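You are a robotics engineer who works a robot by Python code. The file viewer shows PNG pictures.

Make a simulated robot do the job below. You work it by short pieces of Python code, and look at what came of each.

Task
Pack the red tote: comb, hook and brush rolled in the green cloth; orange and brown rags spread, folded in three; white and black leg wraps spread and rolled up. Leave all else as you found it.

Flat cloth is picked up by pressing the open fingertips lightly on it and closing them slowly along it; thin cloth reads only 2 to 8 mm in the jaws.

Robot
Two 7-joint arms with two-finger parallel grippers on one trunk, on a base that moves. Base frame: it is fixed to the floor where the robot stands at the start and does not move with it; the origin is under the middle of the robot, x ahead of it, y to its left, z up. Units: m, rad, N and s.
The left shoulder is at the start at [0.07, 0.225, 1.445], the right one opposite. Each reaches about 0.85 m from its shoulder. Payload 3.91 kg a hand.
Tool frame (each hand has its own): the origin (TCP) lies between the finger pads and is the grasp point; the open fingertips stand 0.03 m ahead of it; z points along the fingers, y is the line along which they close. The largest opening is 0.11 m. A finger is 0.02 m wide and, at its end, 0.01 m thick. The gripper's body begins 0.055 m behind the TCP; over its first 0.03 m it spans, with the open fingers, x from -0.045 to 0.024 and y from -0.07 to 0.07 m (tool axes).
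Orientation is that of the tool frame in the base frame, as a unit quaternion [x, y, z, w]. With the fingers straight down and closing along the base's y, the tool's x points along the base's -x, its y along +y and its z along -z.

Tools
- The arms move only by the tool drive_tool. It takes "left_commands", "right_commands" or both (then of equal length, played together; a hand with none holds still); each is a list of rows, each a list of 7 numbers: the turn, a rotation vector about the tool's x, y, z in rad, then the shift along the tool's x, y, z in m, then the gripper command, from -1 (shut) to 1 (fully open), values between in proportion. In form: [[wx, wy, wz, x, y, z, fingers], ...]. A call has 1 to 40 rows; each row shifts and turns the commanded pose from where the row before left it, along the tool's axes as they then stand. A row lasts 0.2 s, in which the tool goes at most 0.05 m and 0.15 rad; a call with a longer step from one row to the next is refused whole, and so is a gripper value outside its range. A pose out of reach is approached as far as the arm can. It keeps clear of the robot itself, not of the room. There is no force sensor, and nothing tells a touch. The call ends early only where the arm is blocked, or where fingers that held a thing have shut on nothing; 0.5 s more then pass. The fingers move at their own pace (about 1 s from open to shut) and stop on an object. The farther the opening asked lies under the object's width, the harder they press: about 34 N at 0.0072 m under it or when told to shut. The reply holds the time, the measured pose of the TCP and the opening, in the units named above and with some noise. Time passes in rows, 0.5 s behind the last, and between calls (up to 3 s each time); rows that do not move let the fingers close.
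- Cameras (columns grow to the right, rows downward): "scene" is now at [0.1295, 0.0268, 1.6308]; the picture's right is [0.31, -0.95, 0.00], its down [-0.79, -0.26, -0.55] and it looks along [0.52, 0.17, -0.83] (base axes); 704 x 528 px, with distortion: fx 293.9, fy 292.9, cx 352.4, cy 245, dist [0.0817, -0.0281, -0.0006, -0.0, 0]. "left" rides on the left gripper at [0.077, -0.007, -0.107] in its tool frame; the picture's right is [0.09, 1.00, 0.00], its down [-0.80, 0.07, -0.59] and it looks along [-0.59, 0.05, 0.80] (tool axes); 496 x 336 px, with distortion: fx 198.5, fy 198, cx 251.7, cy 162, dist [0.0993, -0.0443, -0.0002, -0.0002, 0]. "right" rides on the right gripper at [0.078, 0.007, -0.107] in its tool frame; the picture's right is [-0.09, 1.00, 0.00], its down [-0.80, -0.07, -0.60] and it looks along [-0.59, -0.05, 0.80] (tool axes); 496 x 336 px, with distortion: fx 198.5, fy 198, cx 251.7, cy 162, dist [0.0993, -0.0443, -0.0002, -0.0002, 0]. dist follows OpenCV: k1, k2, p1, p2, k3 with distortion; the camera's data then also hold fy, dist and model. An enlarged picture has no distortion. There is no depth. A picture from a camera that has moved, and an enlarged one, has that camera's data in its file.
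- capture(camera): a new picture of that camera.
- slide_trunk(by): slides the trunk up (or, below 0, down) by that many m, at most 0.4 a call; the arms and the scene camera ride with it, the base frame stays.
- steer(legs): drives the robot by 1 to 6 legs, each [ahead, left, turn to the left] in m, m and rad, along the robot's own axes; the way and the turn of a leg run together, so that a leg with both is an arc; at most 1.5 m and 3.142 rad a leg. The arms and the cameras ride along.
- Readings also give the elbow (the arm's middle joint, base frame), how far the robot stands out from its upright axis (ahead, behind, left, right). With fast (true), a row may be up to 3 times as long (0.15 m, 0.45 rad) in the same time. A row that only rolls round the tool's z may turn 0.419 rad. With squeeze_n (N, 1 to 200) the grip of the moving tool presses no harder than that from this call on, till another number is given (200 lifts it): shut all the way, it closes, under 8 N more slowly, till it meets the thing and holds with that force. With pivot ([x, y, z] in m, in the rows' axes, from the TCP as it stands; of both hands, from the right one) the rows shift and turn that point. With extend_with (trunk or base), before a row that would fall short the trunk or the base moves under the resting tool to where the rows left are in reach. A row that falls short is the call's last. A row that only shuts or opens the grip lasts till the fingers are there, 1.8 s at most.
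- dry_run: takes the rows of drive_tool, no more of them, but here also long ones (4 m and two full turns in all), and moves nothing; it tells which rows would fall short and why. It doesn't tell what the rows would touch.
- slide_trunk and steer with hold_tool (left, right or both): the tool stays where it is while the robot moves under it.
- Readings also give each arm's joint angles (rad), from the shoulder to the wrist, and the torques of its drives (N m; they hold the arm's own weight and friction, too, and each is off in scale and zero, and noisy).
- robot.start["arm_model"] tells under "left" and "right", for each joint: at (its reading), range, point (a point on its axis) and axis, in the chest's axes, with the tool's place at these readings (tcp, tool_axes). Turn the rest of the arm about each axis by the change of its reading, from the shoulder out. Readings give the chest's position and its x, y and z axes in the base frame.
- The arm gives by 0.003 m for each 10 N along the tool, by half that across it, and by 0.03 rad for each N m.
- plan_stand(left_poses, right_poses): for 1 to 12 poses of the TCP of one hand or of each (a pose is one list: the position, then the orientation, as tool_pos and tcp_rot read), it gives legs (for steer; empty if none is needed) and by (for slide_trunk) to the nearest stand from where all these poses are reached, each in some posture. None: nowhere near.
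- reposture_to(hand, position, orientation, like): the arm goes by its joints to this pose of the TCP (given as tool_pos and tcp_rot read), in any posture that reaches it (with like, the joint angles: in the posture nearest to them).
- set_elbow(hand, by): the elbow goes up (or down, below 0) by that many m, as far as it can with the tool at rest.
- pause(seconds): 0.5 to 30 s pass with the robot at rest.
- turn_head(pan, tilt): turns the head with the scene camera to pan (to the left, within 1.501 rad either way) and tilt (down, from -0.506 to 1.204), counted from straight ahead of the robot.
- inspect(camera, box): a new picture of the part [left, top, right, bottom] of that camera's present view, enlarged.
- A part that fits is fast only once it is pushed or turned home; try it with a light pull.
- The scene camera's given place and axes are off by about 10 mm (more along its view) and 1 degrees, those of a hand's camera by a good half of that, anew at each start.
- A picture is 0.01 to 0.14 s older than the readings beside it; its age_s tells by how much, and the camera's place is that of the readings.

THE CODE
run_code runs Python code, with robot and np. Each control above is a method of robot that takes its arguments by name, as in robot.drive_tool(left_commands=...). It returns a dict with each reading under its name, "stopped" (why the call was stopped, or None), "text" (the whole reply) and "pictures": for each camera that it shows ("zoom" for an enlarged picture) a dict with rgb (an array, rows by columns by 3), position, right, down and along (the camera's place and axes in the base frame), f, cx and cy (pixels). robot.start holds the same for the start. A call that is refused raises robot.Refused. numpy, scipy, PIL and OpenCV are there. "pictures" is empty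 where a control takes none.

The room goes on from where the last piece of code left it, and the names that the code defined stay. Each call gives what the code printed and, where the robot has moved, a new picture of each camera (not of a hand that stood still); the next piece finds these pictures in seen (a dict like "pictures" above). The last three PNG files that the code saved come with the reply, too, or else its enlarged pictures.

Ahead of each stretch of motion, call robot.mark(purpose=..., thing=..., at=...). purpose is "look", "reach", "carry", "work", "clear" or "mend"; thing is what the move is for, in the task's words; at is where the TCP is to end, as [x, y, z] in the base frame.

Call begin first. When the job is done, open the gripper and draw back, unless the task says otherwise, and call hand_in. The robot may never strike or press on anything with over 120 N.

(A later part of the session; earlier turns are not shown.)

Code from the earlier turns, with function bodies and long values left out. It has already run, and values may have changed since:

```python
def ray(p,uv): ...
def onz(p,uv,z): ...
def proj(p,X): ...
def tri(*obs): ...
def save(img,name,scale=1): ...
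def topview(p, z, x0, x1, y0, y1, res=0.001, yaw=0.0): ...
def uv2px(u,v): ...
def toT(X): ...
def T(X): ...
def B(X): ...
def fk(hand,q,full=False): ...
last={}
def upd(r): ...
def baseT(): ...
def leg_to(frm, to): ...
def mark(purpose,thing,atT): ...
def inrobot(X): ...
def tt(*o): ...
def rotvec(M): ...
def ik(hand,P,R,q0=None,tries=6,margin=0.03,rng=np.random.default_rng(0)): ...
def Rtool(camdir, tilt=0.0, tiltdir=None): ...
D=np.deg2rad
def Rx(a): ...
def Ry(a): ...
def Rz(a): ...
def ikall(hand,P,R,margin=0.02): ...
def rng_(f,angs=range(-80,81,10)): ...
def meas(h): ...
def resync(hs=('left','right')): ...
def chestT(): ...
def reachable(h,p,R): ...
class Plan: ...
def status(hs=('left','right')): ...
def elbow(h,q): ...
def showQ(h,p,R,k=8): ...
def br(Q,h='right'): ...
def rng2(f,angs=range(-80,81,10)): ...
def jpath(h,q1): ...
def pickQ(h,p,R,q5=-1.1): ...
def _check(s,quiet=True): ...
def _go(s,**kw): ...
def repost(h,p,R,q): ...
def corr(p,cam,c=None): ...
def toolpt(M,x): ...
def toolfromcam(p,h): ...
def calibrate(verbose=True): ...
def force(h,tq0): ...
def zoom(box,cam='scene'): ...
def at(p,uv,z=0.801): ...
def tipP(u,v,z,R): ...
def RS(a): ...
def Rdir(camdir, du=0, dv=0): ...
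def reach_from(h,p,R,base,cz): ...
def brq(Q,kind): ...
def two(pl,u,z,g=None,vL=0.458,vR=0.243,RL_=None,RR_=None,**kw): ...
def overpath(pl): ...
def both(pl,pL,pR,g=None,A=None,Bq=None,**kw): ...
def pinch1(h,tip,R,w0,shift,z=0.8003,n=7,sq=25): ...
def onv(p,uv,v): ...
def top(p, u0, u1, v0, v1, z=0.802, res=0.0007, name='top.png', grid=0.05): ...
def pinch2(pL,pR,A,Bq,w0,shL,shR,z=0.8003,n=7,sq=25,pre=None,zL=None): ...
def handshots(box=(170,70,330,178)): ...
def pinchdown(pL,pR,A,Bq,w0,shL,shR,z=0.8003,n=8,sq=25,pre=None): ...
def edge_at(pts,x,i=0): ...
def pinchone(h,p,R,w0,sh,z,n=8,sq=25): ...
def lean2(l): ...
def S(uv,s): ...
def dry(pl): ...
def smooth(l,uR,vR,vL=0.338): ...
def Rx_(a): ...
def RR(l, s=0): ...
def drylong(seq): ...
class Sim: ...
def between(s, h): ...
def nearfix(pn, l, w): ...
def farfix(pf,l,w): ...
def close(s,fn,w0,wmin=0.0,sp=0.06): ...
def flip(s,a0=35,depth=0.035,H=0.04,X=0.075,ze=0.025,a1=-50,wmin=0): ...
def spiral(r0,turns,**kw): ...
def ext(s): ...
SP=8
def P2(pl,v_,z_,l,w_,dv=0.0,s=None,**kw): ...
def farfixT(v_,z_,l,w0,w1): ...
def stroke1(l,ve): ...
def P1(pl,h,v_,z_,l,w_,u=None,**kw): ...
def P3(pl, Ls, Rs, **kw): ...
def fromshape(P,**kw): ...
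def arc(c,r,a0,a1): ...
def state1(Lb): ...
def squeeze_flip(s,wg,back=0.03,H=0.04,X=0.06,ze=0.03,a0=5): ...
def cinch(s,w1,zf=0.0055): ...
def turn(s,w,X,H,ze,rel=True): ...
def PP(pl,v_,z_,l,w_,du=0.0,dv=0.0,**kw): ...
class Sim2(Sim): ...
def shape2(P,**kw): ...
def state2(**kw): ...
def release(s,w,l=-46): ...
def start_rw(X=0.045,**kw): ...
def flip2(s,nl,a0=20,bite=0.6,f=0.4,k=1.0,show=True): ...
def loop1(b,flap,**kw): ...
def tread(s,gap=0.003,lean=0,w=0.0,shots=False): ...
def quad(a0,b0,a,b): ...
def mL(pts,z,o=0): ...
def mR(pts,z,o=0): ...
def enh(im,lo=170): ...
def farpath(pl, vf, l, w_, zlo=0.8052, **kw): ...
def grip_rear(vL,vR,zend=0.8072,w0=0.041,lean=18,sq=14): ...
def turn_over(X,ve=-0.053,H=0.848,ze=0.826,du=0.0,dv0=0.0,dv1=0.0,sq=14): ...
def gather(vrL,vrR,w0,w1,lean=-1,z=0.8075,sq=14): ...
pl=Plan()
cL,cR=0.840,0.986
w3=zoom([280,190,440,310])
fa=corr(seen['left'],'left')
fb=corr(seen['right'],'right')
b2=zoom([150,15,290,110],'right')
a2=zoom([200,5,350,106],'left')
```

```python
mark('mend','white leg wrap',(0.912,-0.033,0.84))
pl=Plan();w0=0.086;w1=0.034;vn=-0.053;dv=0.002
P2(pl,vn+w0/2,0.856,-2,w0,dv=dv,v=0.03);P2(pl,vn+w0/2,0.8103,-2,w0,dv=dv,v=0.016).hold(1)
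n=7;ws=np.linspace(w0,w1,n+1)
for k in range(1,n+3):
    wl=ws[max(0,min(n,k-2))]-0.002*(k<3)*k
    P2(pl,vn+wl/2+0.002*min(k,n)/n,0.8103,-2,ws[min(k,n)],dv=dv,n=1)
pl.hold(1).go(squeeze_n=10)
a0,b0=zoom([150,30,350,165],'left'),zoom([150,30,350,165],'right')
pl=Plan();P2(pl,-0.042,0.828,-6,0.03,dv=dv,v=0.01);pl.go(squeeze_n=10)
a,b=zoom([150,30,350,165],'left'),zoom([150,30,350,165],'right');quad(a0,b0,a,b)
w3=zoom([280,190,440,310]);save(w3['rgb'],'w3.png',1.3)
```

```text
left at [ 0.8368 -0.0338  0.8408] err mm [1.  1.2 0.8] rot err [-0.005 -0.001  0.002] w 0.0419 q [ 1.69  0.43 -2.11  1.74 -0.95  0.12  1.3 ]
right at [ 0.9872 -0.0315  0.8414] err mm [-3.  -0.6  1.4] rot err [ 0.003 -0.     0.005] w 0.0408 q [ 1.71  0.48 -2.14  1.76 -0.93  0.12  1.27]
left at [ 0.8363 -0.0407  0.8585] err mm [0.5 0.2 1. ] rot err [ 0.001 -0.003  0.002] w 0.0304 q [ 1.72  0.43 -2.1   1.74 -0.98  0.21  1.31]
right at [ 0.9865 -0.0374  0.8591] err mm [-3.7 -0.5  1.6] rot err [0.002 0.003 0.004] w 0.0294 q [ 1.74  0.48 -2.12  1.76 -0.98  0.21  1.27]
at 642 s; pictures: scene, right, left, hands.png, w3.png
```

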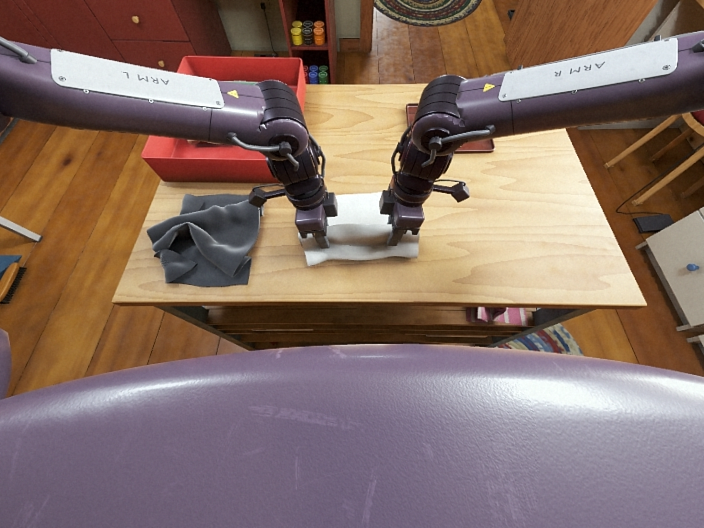

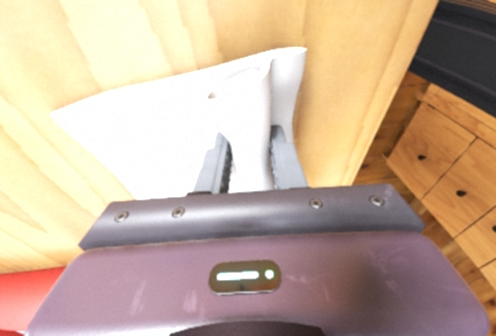

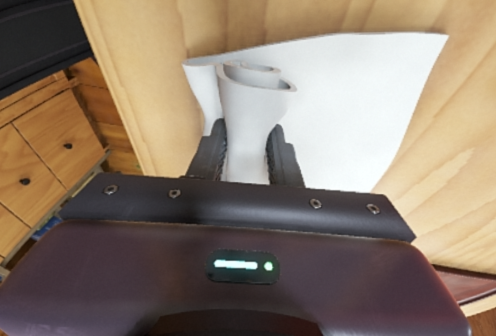

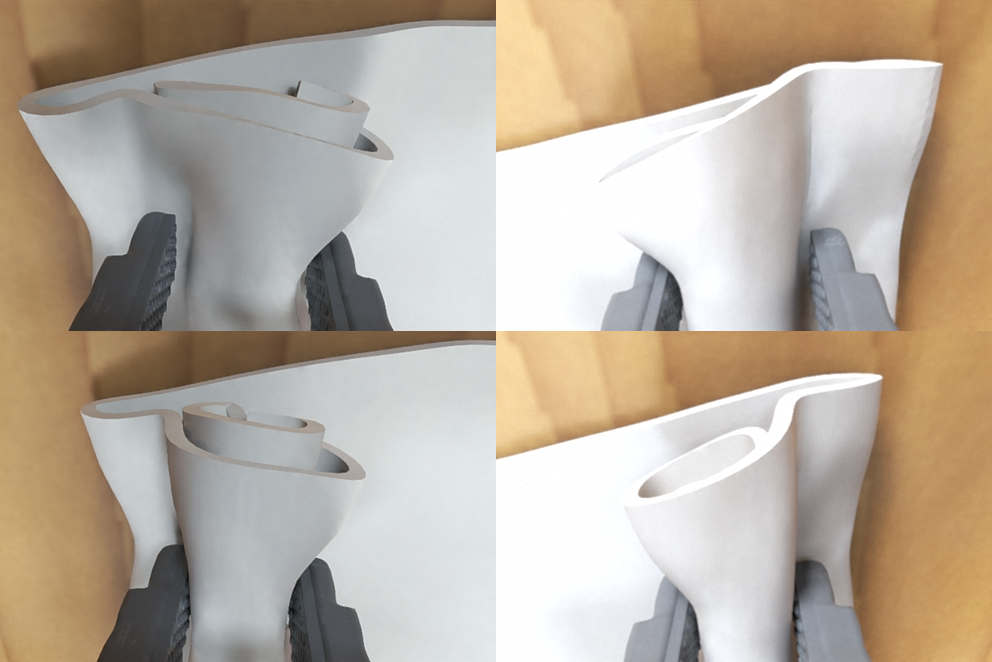

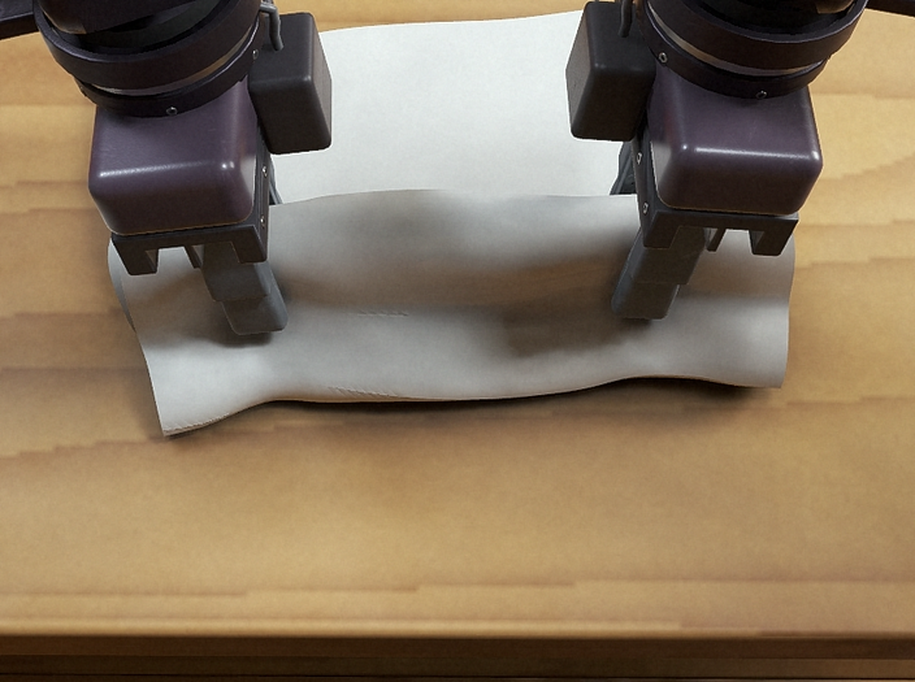

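```python
mark('mend','white leg wrap',(0.90,-0.11,0.862))
cL-=0.012;cR-=0.012
pl=Plan();P2(pl,-0.075,0.838,-10,0.028,dv=0.003,v=0.014);P2(pl,-0.108,0.832,-14,0.028,dv=0.005,v=0.014);pl.go(squeeze_n=10)
a,b=handshots((150,30,350,165))
w3=zoom([280,190,440,310]);save(w3['rgb'],'w3.png',1.3)
```

```text
left at [ 0.8245 -0.1053  0.8611] err mm [0.7 0.5 0.3] rot err [-0.003 -0.003  0.003] w 0.0278 q [ 1.72  0.51 -2.09  1.89 -1.02  0.27  1.38]
right at [ 0.975  -0.0962  0.8616] err mm [-3.2 -0.4  0.8] rot err [0.003 0.002 0.003] w 0.0273 q [ 1.73  0.48 -2.09  1.86 -1.02  0.28  1.37]
at 644 s; pictures: scene, right, left, hands.png, w3.png
```

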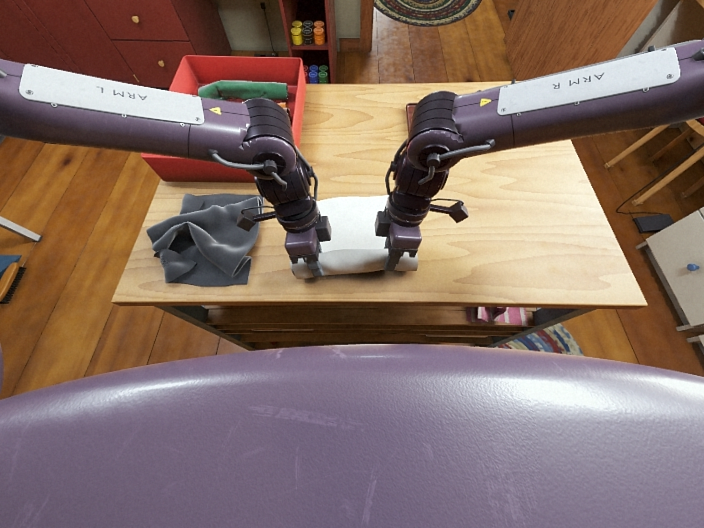

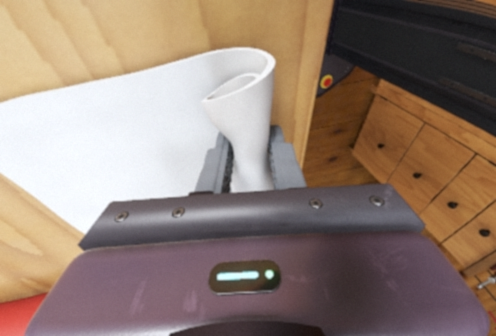

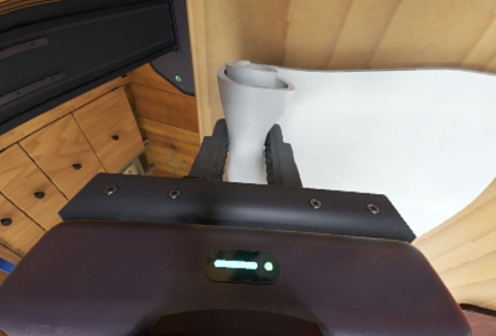

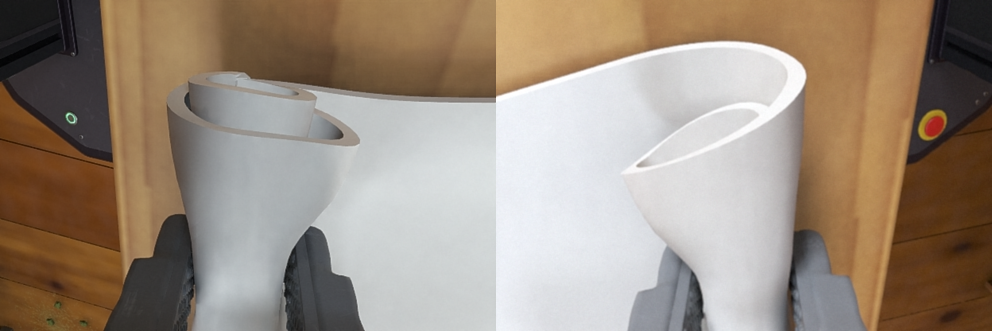

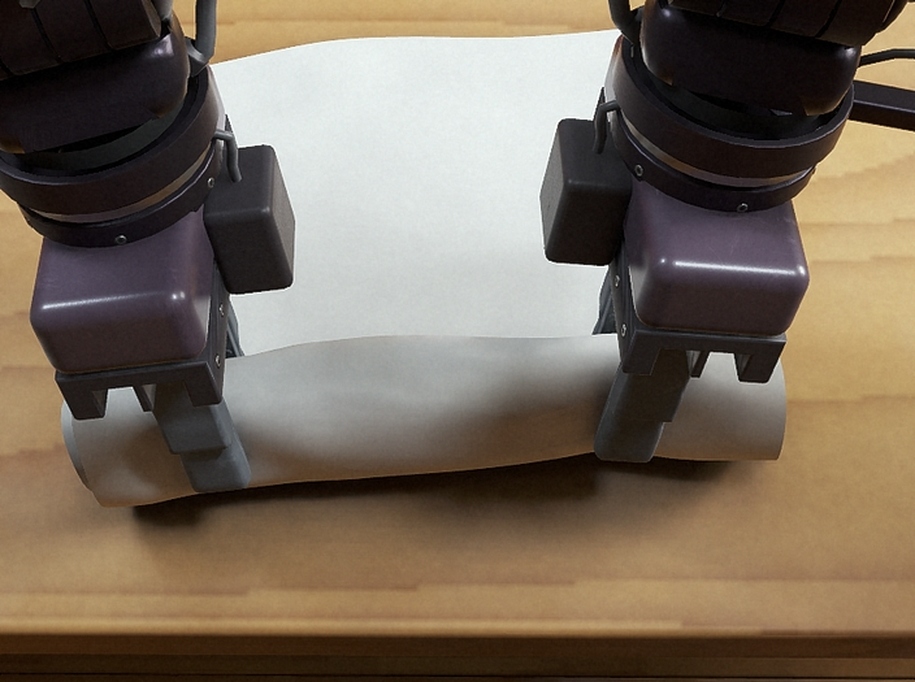

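```python
mark('work','white leg wrap',(0.90,-0.12,0.84))
pl=Plan();P2(pl,-0.121,0.820,-18,0.028,dv=0.005,v=0.01);P2(pl,-0.126,0.8125,-18,0.028,dv=0.005,v=0.008)
P2(pl,-0.126,0.8125,-17,0.05,dv=0.005,n=1);P2(pl,-0.124,0.8125,-14,0.07,dv=0.005,n=1);P2(pl,-0.116,0.8125,-11,0.085,dv=0.005,n=1);P2(pl,-0.106,0.8125,-8,0.085,dv=0.005,n=1);P2(pl,-0.102,0.8125,-7,0.085,dv=0.005,n=1).hold(1)
P2(pl,-0.103,0.872,-6,0.085,dv=0.005,v=0.022)
pl.go(squeeze_n=10)
a,b=handshots((130,10,350,158))
w3=zoom([280,180,450,307]);save(w3['rgb'],'w3.png',1.3)
```

```text
left at [ 0.8244 -0.1045  0.9025] err mm [0.6 0.4 1. ] rot err [-0.004  0.002  0.001] w 0.085 q [ 1.82  0.56 -2.04  2.05 -1.06  0.18  1.46]
right at [ 0.976  -0.0957  0.9026] err mm [-2.2 -0.8  1.1] rot err [0.004 0.007 0.001] w 0.085 q [ 1.82  0.56 -2.04  2.02 -1.06  0.18  1.45]
at 647 s; pictures: scene, right, left, hands.png, w3.png
```

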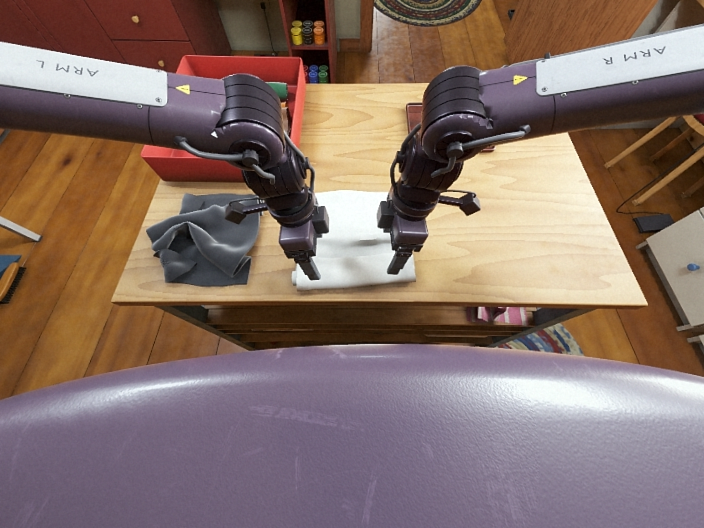

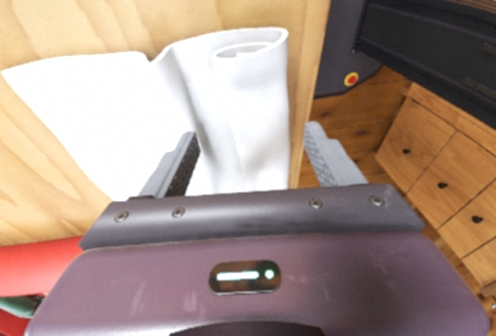

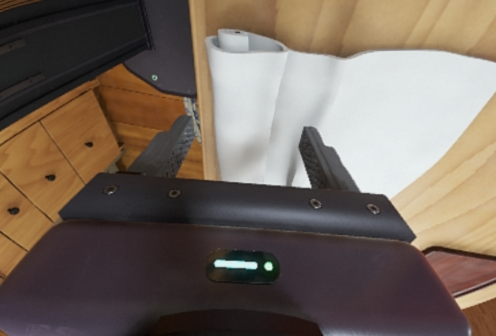

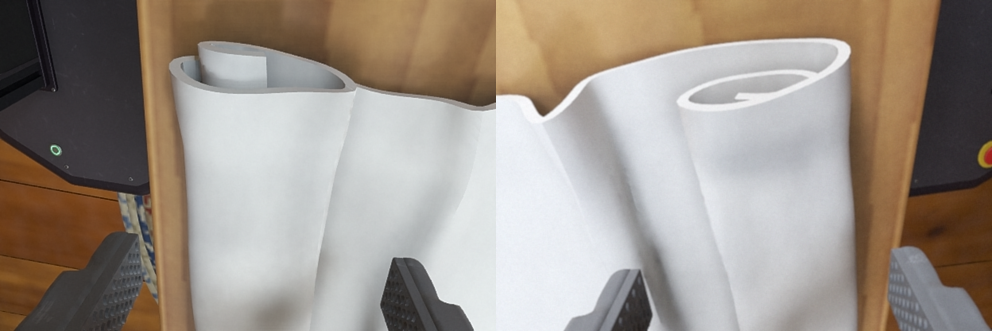

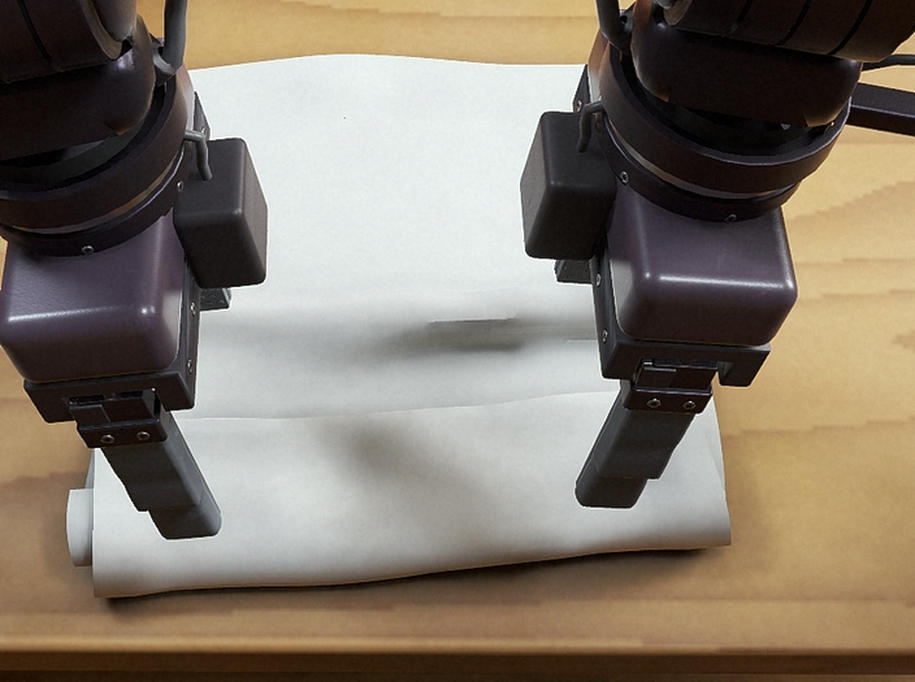

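```python
print('rear L',mL([(169,68),(182,170),(192,300)],0.815));print('front L',mL([(357,88),(330,190),(312,300)],0.814))
print('rear R',mR([(850,48),(851,160),(858,300)],0.815));print('front R',mR([(678,100),(705,200),(733,310)],0.818))
fa=corr(seen['left'],'left');fb=corr(seen['right'],'right');fs=corr(seen['scene'],'scene')
print('tail',at(fa,(495,65),0.805),at(fb,(2,73),0.805),[at(w3,S(uv,1.3),0.805)[:2] for uv in[(195,69),(340,54),(480,63),(580,66)]])
cL,cR=0.818,0.964
mark('work','white leg wrap',(0.891,0.062,0.878))
pl=Plan();P2(pl,0.064,0.848,-3.3,0.04,dv=0.003,v=0.035,via={'left':[tipP(0.82,0.04,0.885,RR(0,SP)[0])],'right':[tipP(0.97,0.04,0.885,RR(0,SP)[1])]});pl.go(squeeze_n=25)
a,b=handshots((150,10,350,145))
w3=zoom([280,180,450,307]);save(w3['rgb'],'w3.png',1.3)
```

```text
rear L [[0.7851, -0.1548], [0.824, -0.1517], [0.8968, -0.1495]]
front L [[0.7831, -0.0845], [0.8236, -0.0872], [0.8848, -0.0856]]
rear R [[1.0273, -0.1396], [0.9863, -0.1418], [0.9085, -0.1492]]
front R [[1.0183, -0.0759], [0.9785, -0.0786], [0.916, -0.0821]]
tail [0.7762 0.0794 0.805 ] [1.0199 0.0963 0.805 ] [array([0.8104, 0.098 ]), array([0.877 , 0.1055]), array([0.9414, 0.0993]), array([0.9872, 0.0968])]
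left at [0.8144 0.0634 0.8775] err mm [ 0.6  0.7 -0.2] rot err [-0.001 -0.004  0.   ] w 0.0398 q [ 1.75  0.33 -2.14  1.38 -1.    0.39  1.1 ]
right at [0.9651 0.0684 0.8793] err mm [-3.1 -0.3  1.6] rot err [-0.001  0.003  0.002] w 0.0398 q [ 1.74  0.27 -2.12  1.32 -1.01  0.4   1.12]
at 649 s; pictures: scene, right, left, hands.png, w3.png
```

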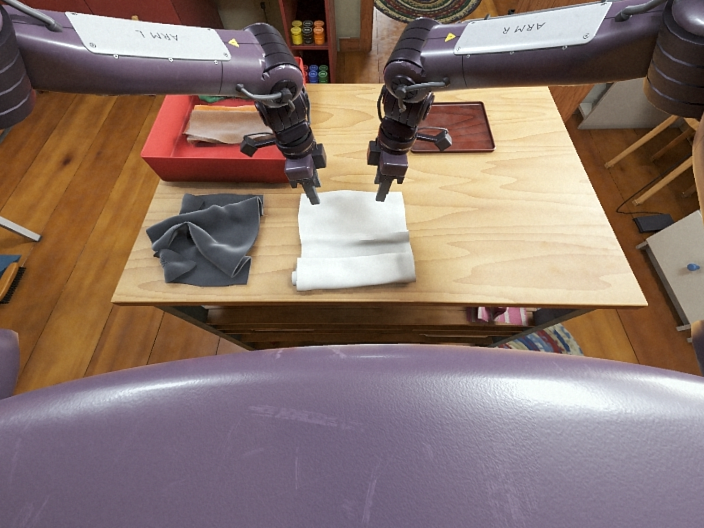

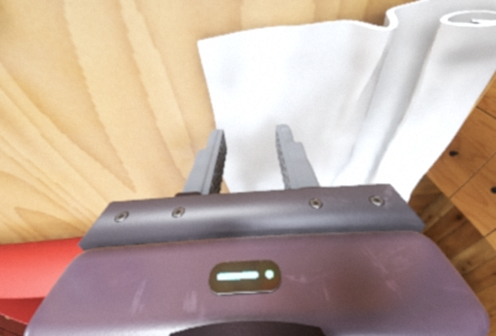

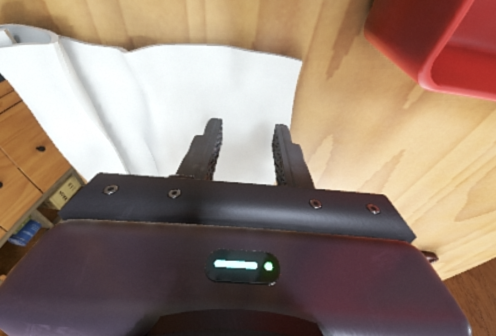

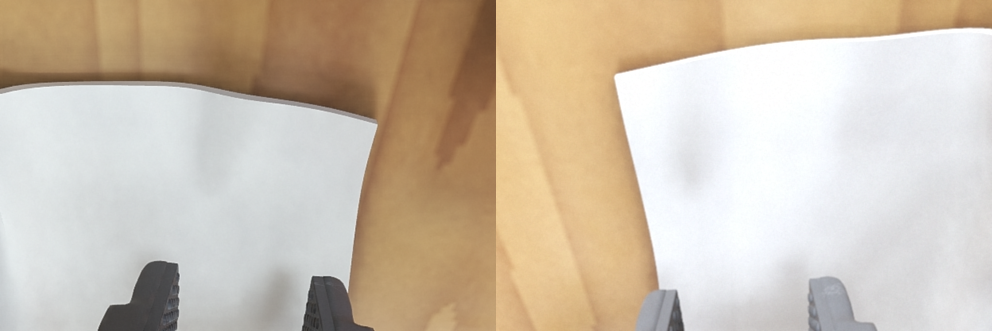

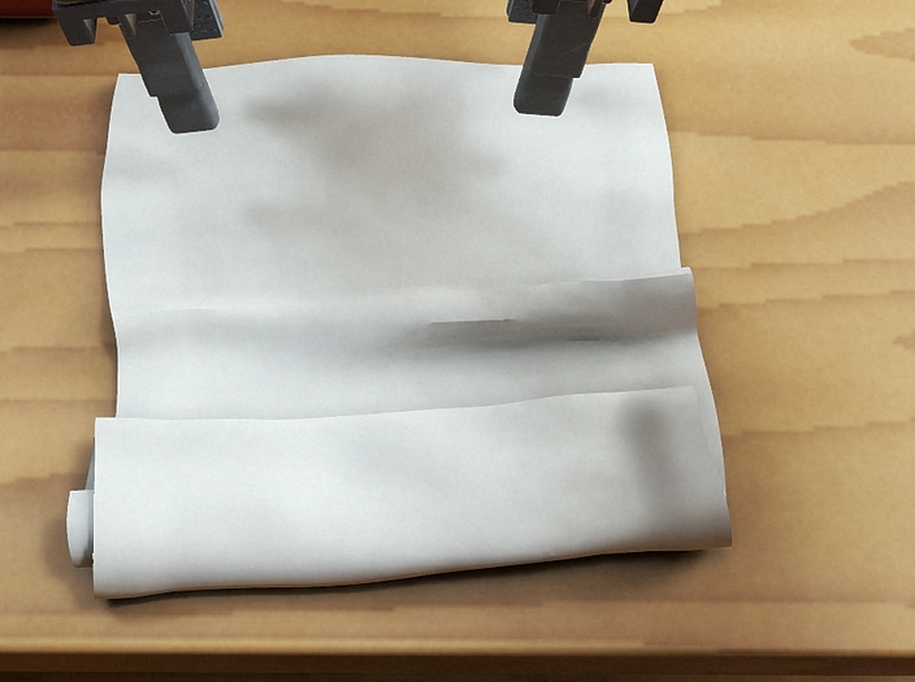

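```python
eL=mL([(378,124),(362,200),(352,280)],0.8045);eR=mR([(615,75),(638,180),(658,285)],0.8045);print(eL,eR)
cL,cR=0.826,0.968
vL=np.interp(cL,[e[0] for e in eL],[e[1] for e in eL]);vR=np.interp(cR,[e[0] for e in eR[::-1]],[e[1] for e in eR[::-1]]);print(vL,vR)
A,Bq=RR(-3.3,SP)
mark('work','white leg wrap',(0.897,0.092,0.832))
pl=Plan();both(pl,(cL,vL-0.014,0.822),(cR,vR-0.014,0.822),0.04,A,Bq,v=0.02)
pinchdown((cL,vL-0.014),(cR,vR-0.014),A,Bq,0.04,(0,0.008),(0,0.008),z=0.8003,n=7,pre=pl)
assert min(last['left_width'],last['right_width'])>0.002
mark('work','white leg wrap',(0.903,-0.16,0.852))
pl=Plan()
for f,v_,z_,l in[(0,0.126,0.825,6),(0.2,0.09,0.885,12),(0.4,0.028,0.935,20),(0.6,-0.04,0.942,26),(0.8,-0.10,0.912,31),(1,-0.134,0.865,34),(1,-0.143,0.832,35)]:
    PP(pl,v_,z_,l,0.0,du=0.006*f,v=0.026)
pl.go(squeeze_n=25);cL+=0.006;cR+=0.006
a,b=handshots((150,20,400,189))
w3=zoom([280,180,450,307]);save(w3['rgb'],'w3.png',1.3)
```

```text
[[0.7762, 0.0983], [0.8017, 0.0995], [0.8351, 0.1037]] [[1.0211, 0.0976], [0.9887, 0.0982], [0.9453, 0.1002]]
0.10255568862275449 0.09915391705069124
left at [0.8234 0.0978 0.8337] err mm [ 1.6 -0.5  2.4] rot err [ 0.001 -0.     0.002] w 0.0036 q [ 1.63  0.19 -2.19  1.1  -0.96  0.45  1.01]
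right at [0.9682 0.0936 0.8341] err mm [-4.  -1.3  2.8] rot err [0.004 0.005 0.004] w 0.0044 q [ 1.63  0.18 -2.17  1.12 -0.96  0.43  1.03]
left at [ 0.8288 -0.1593  0.8576] err mm [1.  0.7 1.3] rot err [0.001 0.003 0.003] w 0.0031 q [ 1.72  0.14 -2.3   2.38 -1.2  -0.96  2.19]
right at [ 0.9749 -0.1597  0.8578] err mm [-3.2  0.4  1.5] rot err [ 0.001 -0.002 -0.002] w 0.0042 q [ 1.72  0.12 -2.31  2.38 -1.2  -0.96  2.21]
at 658 s; pictures: scene, right, left, hands.png, w3.png
```

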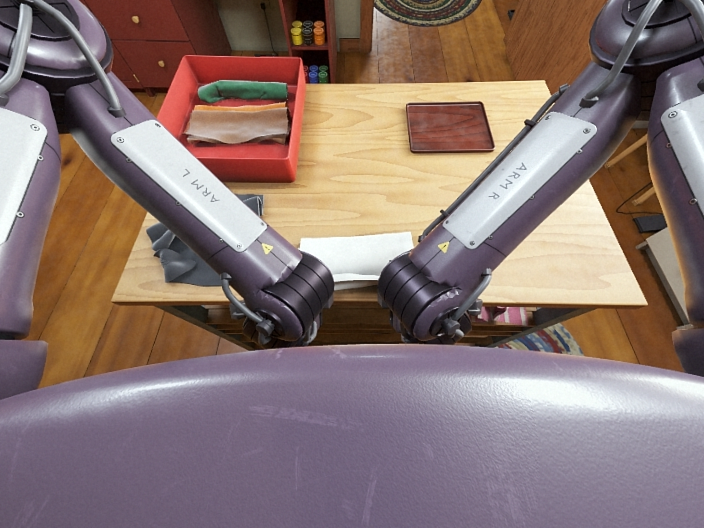

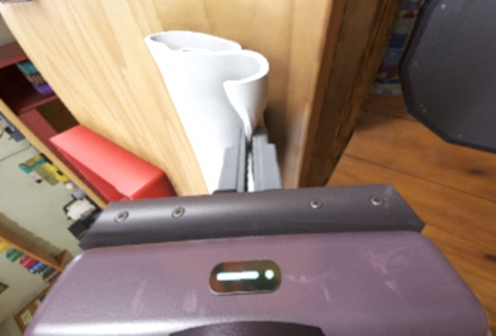

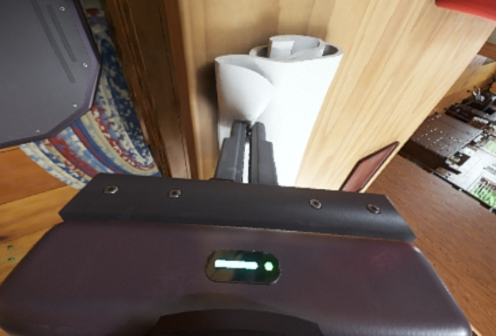

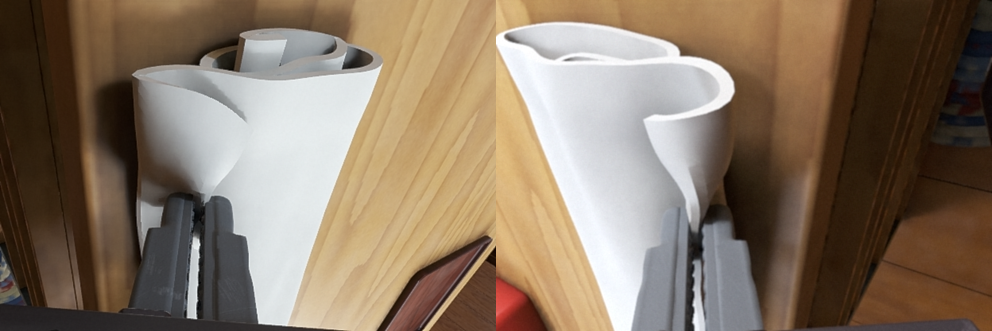

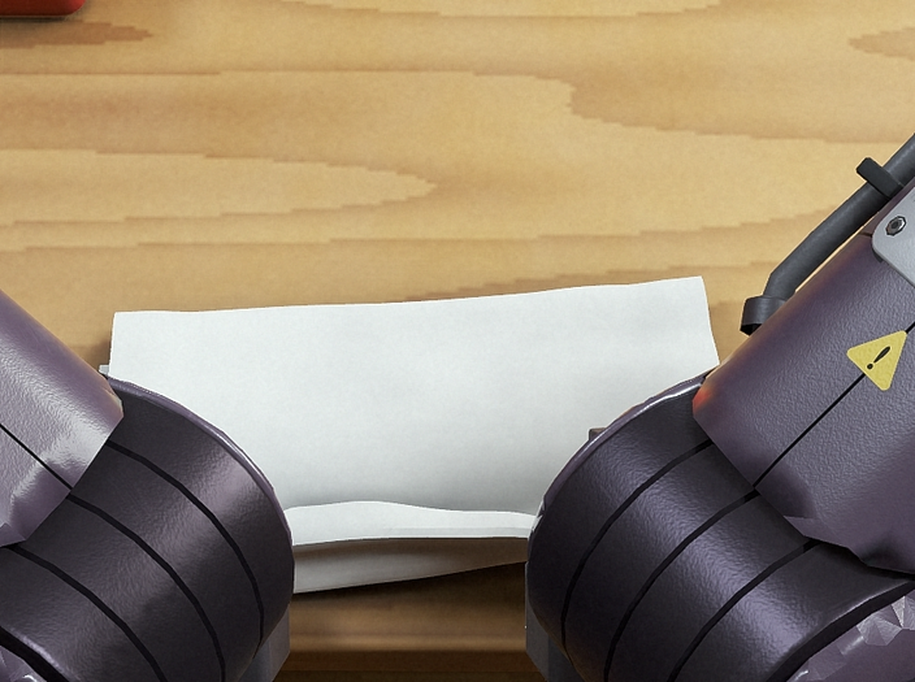

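```python
print('outer front',[at(w3,S(uv,1.3),0.812)[:2] for uv in[(114,312),(400,302),(701,277)]])
print('core L',at(a,(346,48),0.812),at(a,(200,60),0.812),at(a,(383,62),0.812),'R',at(b,(680-496,48),0.812),at(b,(1,36),0.812))
pl=Plan();P2(pl,-0.175,0.836,20,0.0,dv=-0.002,v=0.016);P2(pl,-0.205,0.836,8,0.0,dv=-0.004,v=0.014)
print(dry(pl))
mark('work','white leg wrap',(0.903,-0.21,0.866))
pl.go(squeeze_n=25)
a,b=handshots((150,0,450,203))
w3=zoom([280,190,450,317]);save(w3['rgb'],'w3.png',1.3)
```

```text
outer front [array([ 0.7837, -0.0336]), array([ 0.903 , -0.0306]), array([ 1.0297, -0.0204])]
core L [ 0.7839 -0.0536  0.812 ] [ 0.7822 -0.1315  0.812 ] [ 0.7924 -0.0218  0.812 ] R [ 1.03   -0.1268  0.812 ] [ 1.0265 -0.0166  0.812 ]
every row is in reach
left at [ 0.8287 -0.2041  0.8669] err mm [0.9 1.  1.5] rot err [ 0.002 -0.004  0.001] w 0.0031 q [ 1.81  0.44 -2.19  2.42 -0.94 -0.39  1.81]
right at [ 0.9748 -0.2133  0.8672] err mm [-3.4 -0.2  1.8] rot err [ 0.006 -0.    -0.001] w 0.0042 q [ 1.81  0.41 -2.2   2.45 -0.96 -0.41  1.86]
at 660 s; pictures: scene, right, left, hands.png, w3.png
```

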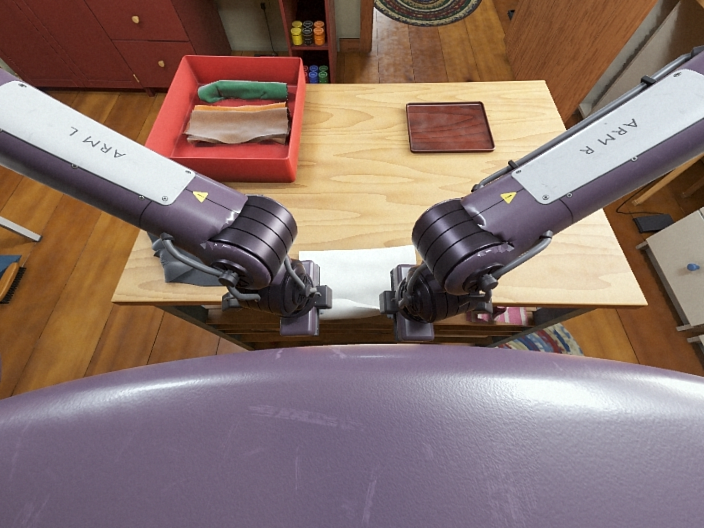

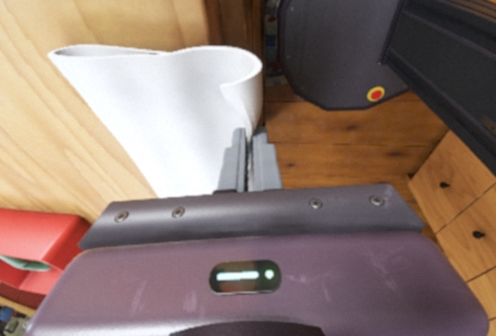

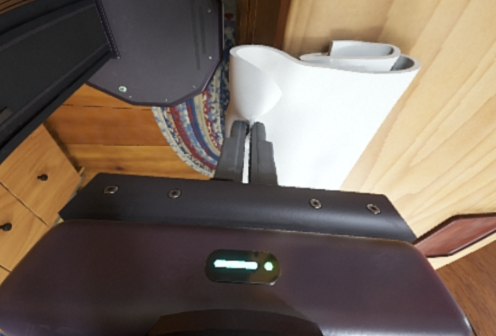

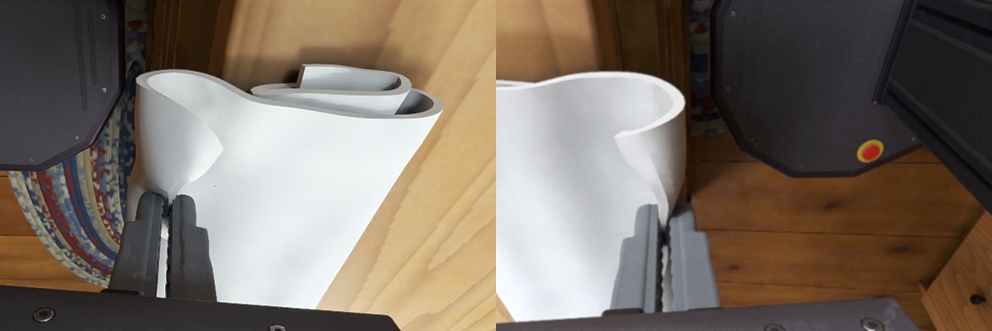

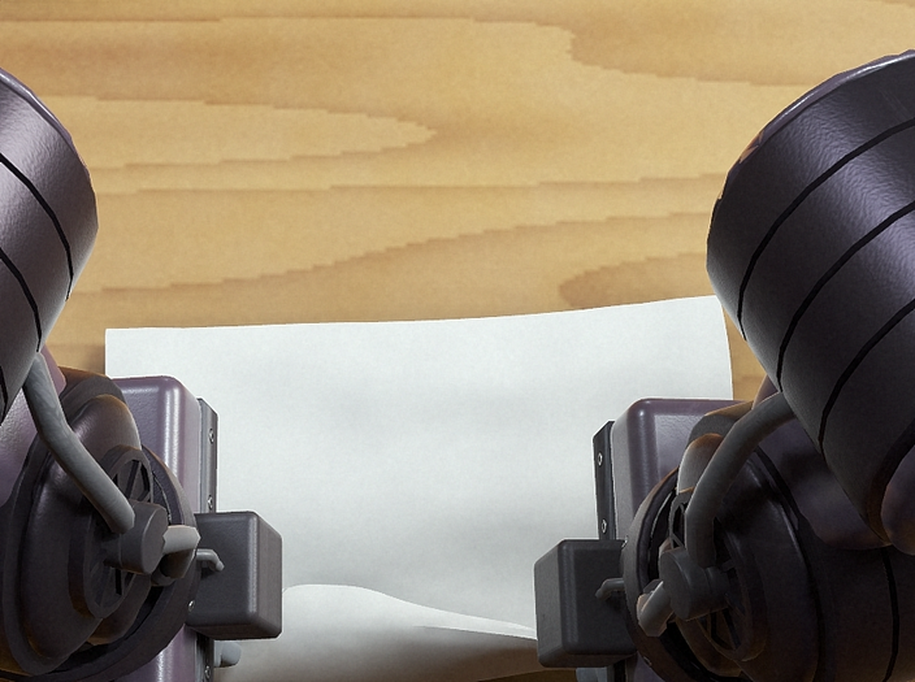

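```python
mark('mend','white leg wrap',(0.903,0.13,0.84))
pl=Plan()
for v_,z_,l in[(-0.16,0.895,14),(-0.09,0.938,18),(-0.01,0.93,18),(0.06,0.88,16),(0.105,0.83,14),(0.145,0.812,12)]: P2(pl,v_,z_,l,0.0,v=0.032)
P2(pl,0.145,0.812,12,0.04,n=2).hold(2);P2(pl,0.14,0.86,10,0.05,v=0.025)
SP0=SP
print(dry(pl))
# poses for hand-over-hand winding: tube axis at (v0,zc), tips dl beyond it
def HP(h,uc,hw,v0,zc,l,sp,dl=0.018):
    R_=RR(l,sp)[0 if h=='left' else 1];c=np.array([uc+(-hw if h=='left' else hw),v0,zc]);return c+(dl-0.03)*R_[:,2],R_
for hw,sp in[(0.04,14),(0.04,20),(0.05,12),(0.05,16),(0.035,22)]:
  for v0 in(-0.09,-0.06):
    q=Plan()
    for lL,lR in[(0,0),(-45,45),(-22,22),(0,0),(22,-22),(45,-45),(0,0)]:
        q.to(L=(*HP('left',0.903,hw,v0,0.852,lL,sp),0.07),R=(*HP('right',0.903,hw,v0,0.852,lR,sp),0.07),v=0.2,w=0.4)
    print(hw,sp,v0,len(q.seq['left'])-1,dry(q).replace('\n',' | ')[:170])
```

```text
every row is in reach
0.04 14 -0.09 11 every row is in reach
0.04 14 -0.06 11 every row is in reach
0.04 20 -0.09 11 every row is in reach
0.04 20 -0.06 11 every row is in reach
0.05 12 -0.09 11 every row is in reach
0.05 12 -0.06 11 every row is in reach
0.05 16 -0.09 11 every row is in reach
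0.05 16 -0.06 11 every row is in reach
0.035 22 -0.09 11 every row is in reach
0.035 22 -0.06 11 every row is in reach
at 660 s; pictures: scene
```

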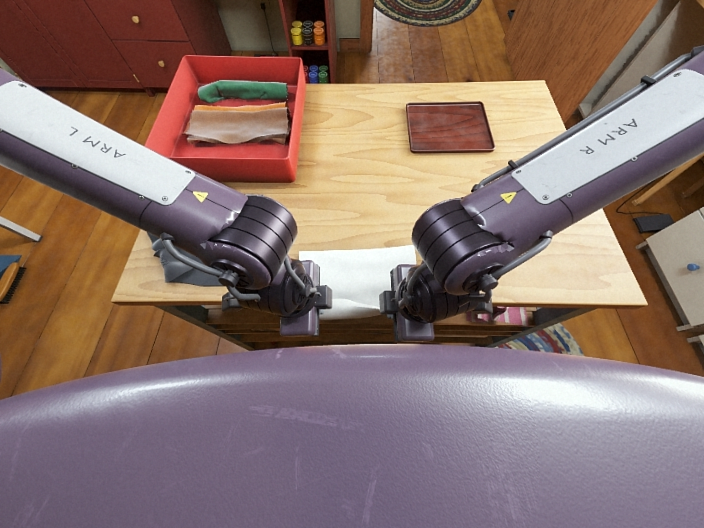

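```python
SP=12;cL,cR=0.848,0.958
P2(pl,-0.045,0.872,0,0.10,v=0.04)
pl.go(squeeze_n=25)
a,b=handshots((130,0,350,149))
w3=zoom([270,150,460,292]);save(w3['rgb'],'w3.png',1.3)
```

```text
left at [ 0.8422 -0.0456  0.9031] err mm [ 0.5 -0.6  1.8] rot err [0.003 0.001 0.004] w 0.1004 q [ 1.86  0.51 -2.1   1.92 -0.92  0.15  1.4 ]
right at [ 0.9606 -0.0459  0.9039] err mm [-3.7 -0.9  2.6] rot err [0.001 0.001 0.005] w 0.1001 q [ 1.86  0.51 -2.1   1.92 -0.92  0.16  1.39]
at 668 s; pictures: scene, right, left, hands.png, w3.png
```

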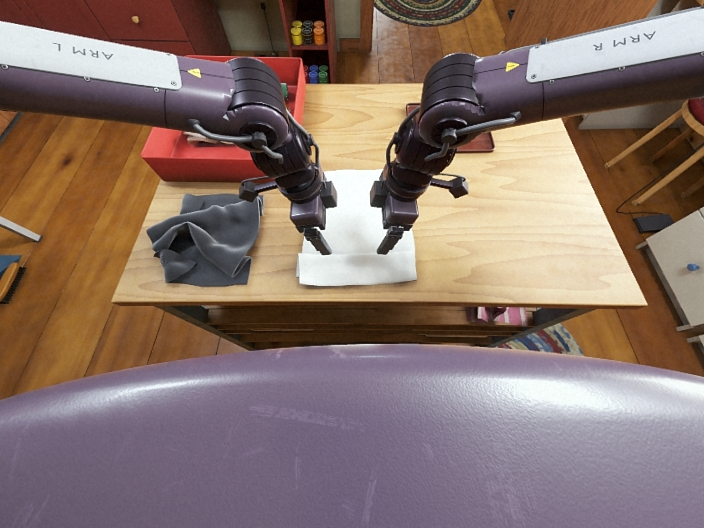

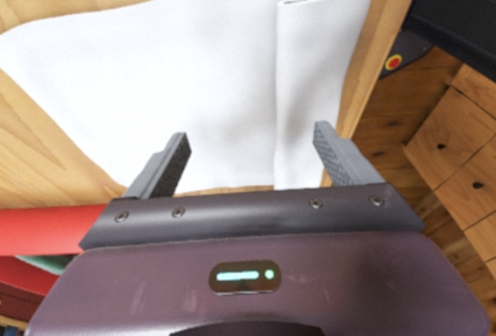

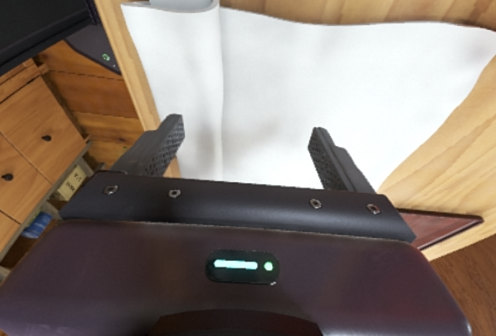

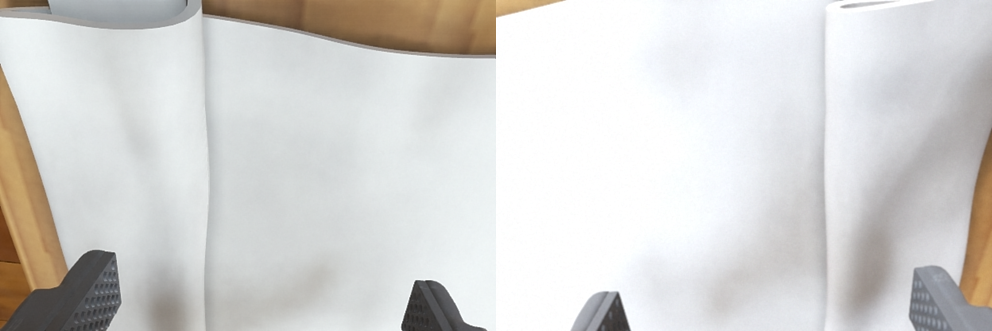

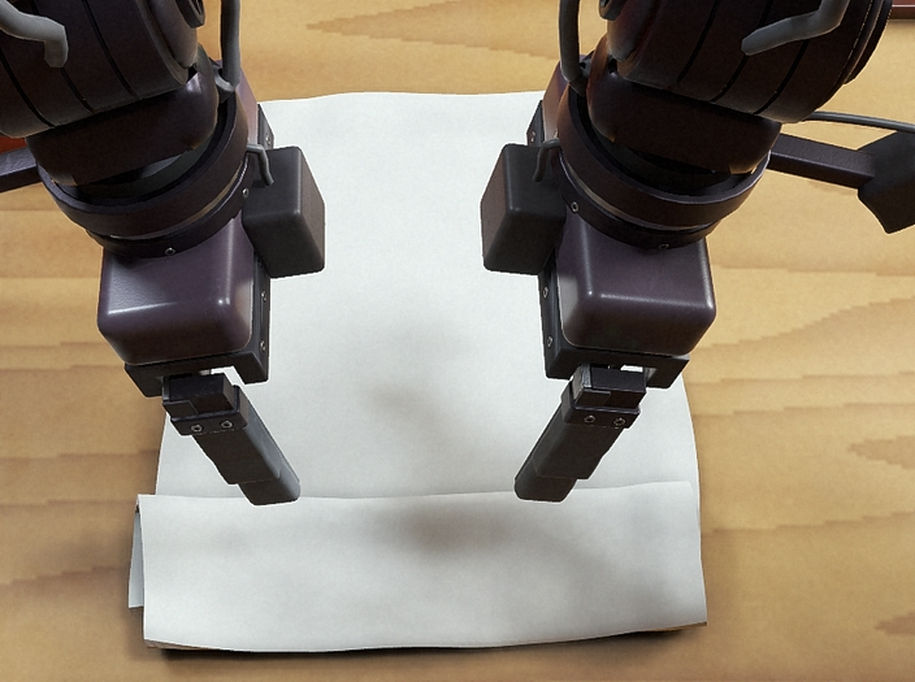

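```python
print('rear',[np.round(at(w3,S(uv,1.3),0.81)[:2],4).tolist() for uv in[(145,642),(270,650),(420,650),(560,636),(706,624)]])
print('front',[np.round(at(w3,S(uv,1.3),0.816)[:2],4).tolist() for uv in[(137,495),(220,498),(400,497),(600,485),(690,482)]])
print('flap edge',at(w3,S((128,607),1.3),0.807))
print('front L',mL([(202,15),(208,170),(205,320)],0.812),'R',mR([(826,10),(825,170),(828,320)],0.812))
print('tail',[np.round(at(w3,S(uv,1.3),0.805)[:2],4).tolist() for uv in[(262,102),(370,92),(540,92)]])
```

```text
rear [[0.7886, -0.1399], [0.8427, -0.1443], [0.9071, -0.1452], [0.9676, -0.1396], [1.0311, -0.135]]
front [[0.7811, -0.0722], [0.8186, -0.0742], [0.8994, -0.0749], [0.9895, -0.0702], [1.0301, -0.0693]]
flap edge [ 0.7794 -0.1225  0.807 ]
front L [[0.7849, -0.0729], [0.8375, -0.0717], [0.924, -0.0745]] R [[1.0248, -0.0722], [0.9712, -0.0726], [0.8859, -0.0753]]
tail [[0.8283, 0.1666], [0.8861, 0.1726], [0.9773, 0.171]]
at 668 s; pictures: none, as the robot has not moved
```

```python
cL,cR=0.852,0.958
mark('work','white leg wrap',(0.905,-0.132,0.838))
gather(-0.143,-0.141,0.086,0.028,z=0.8078,sq=10)
a,b=handshots((150,0,350,135))
w3=zoom([280,190,450,317]);save(w3['rgb'],'w3.png',1.3)
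```

```text
left at [ 0.8467 -0.1316  0.8391] err mm [ 0.9 -0.1  2. ] rot err [-0.    -0.004  0.005] w 0.0343 q [ 1.7   0.52 -2.16  2.09 -0.84 -0.1   1.48]
right at [ 0.961  -0.1305  0.8392] err mm [-3.3 -1.   2.1] rot err [-0.002 -0.001  0.005] w 0.0346 q [ 1.71  0.53 -2.16  2.09 -0.85 -0.1   1.47]
at 673 s; pictures: scene, right, left, hands.png, w3.png
```

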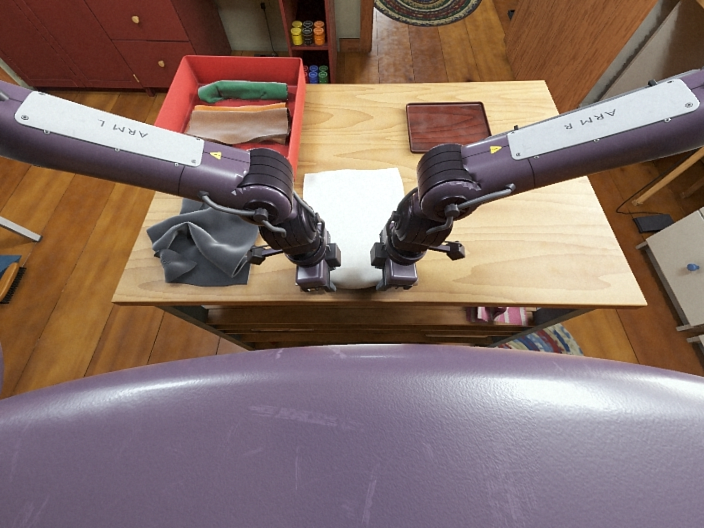

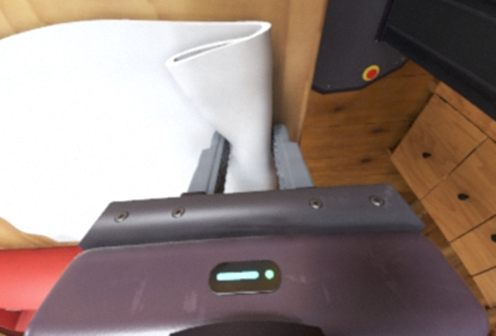

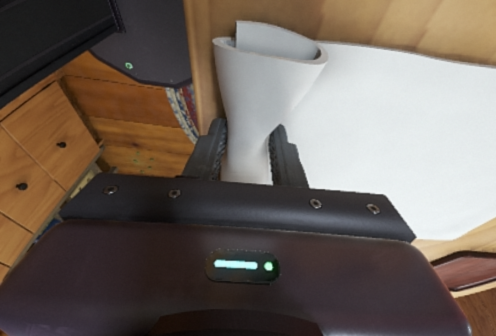

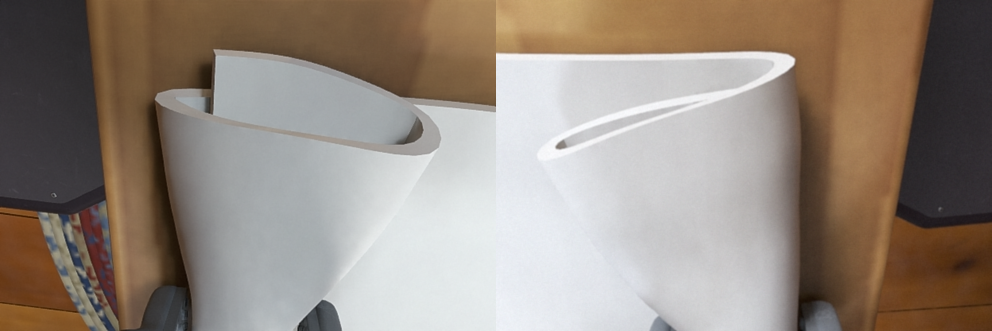

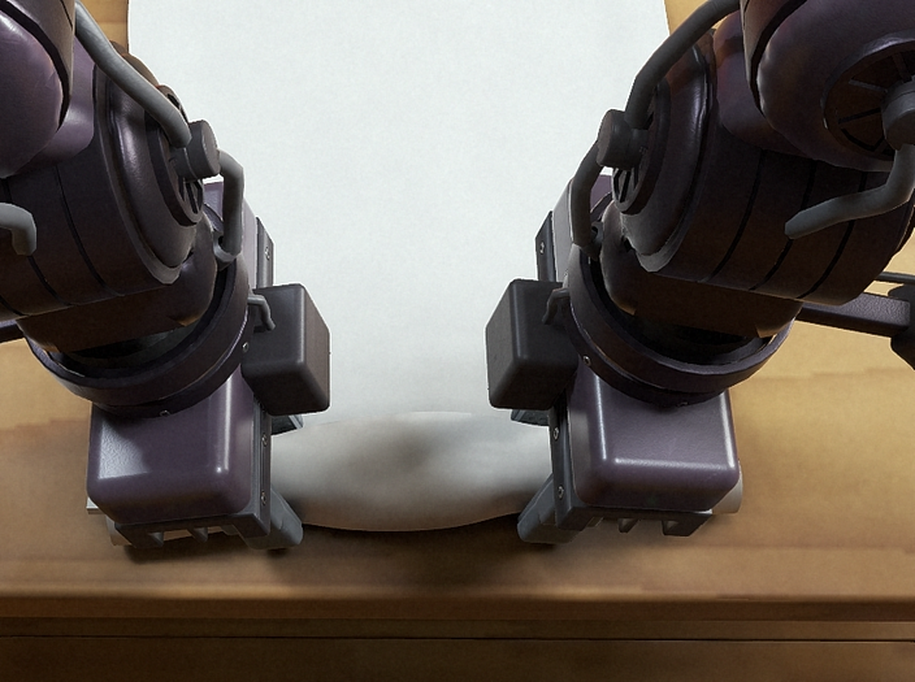

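```python
resync()
UC=0.905;HW=0.053;V0=-0.095;ZC=0.850
def HH(pl,L=None,R=None,v0=None,zc=None,**kw):
    # L,R = (lean, opening, depth of the tips beyond the tube's axis)
    arg={}
    for k,h,t in(('L','left',L),('R','right',R)):
        if t is not None: arg[k]=(*HP(h,UC,HW,V0 if v0 is None else v0,ZC if zc is None else zc,t[0],SP,t[2]),t[1])
    return pl.to(**arg,**kw)
mark('work','white leg wrap',(0.905,-0.087,0.858))
pl=Plan();HH(pl,(-1,0.018,0.018),(-1,0.018,0.018),v0=-0.131,zc=0.826,n=2).hold(2)
for f in(0.25,0.5,0.75,1): HH(pl,(-45*f,0.018,0.018),(-45*f,0.018,0.018),v0=-0.131+(V0+0.131)*f,zc=0.826+(ZC-0.826)*f,w=0.12)
pl.go(squeeze_n=8)
a,b=handshots((150,0,350,135))
w3=zoom([280,190,450,317]);save(w3['rgb'],'w3.png',1.3)
```

```text
left at [ 0.8498 -0.0873  0.8584] err mm [ 0.3 -0.6  0.1] rot err [ 0.001  0.003 -0.004] w 0.0179 q [ 1.63  0.19 -2.23  1.32 -1.1   1.01  1.17]
right at [ 0.9608 -0.0874  0.8585] err mm [ 0.3 -0.7  0.2] rot err [ 0.002  0.003 -0.004] w 0.0174 q [ 1.63  0.22 -2.23  1.34 -1.1   1.    1.16]
at 676 s; pictures: scene, right, left, hands.png, w3.png
```

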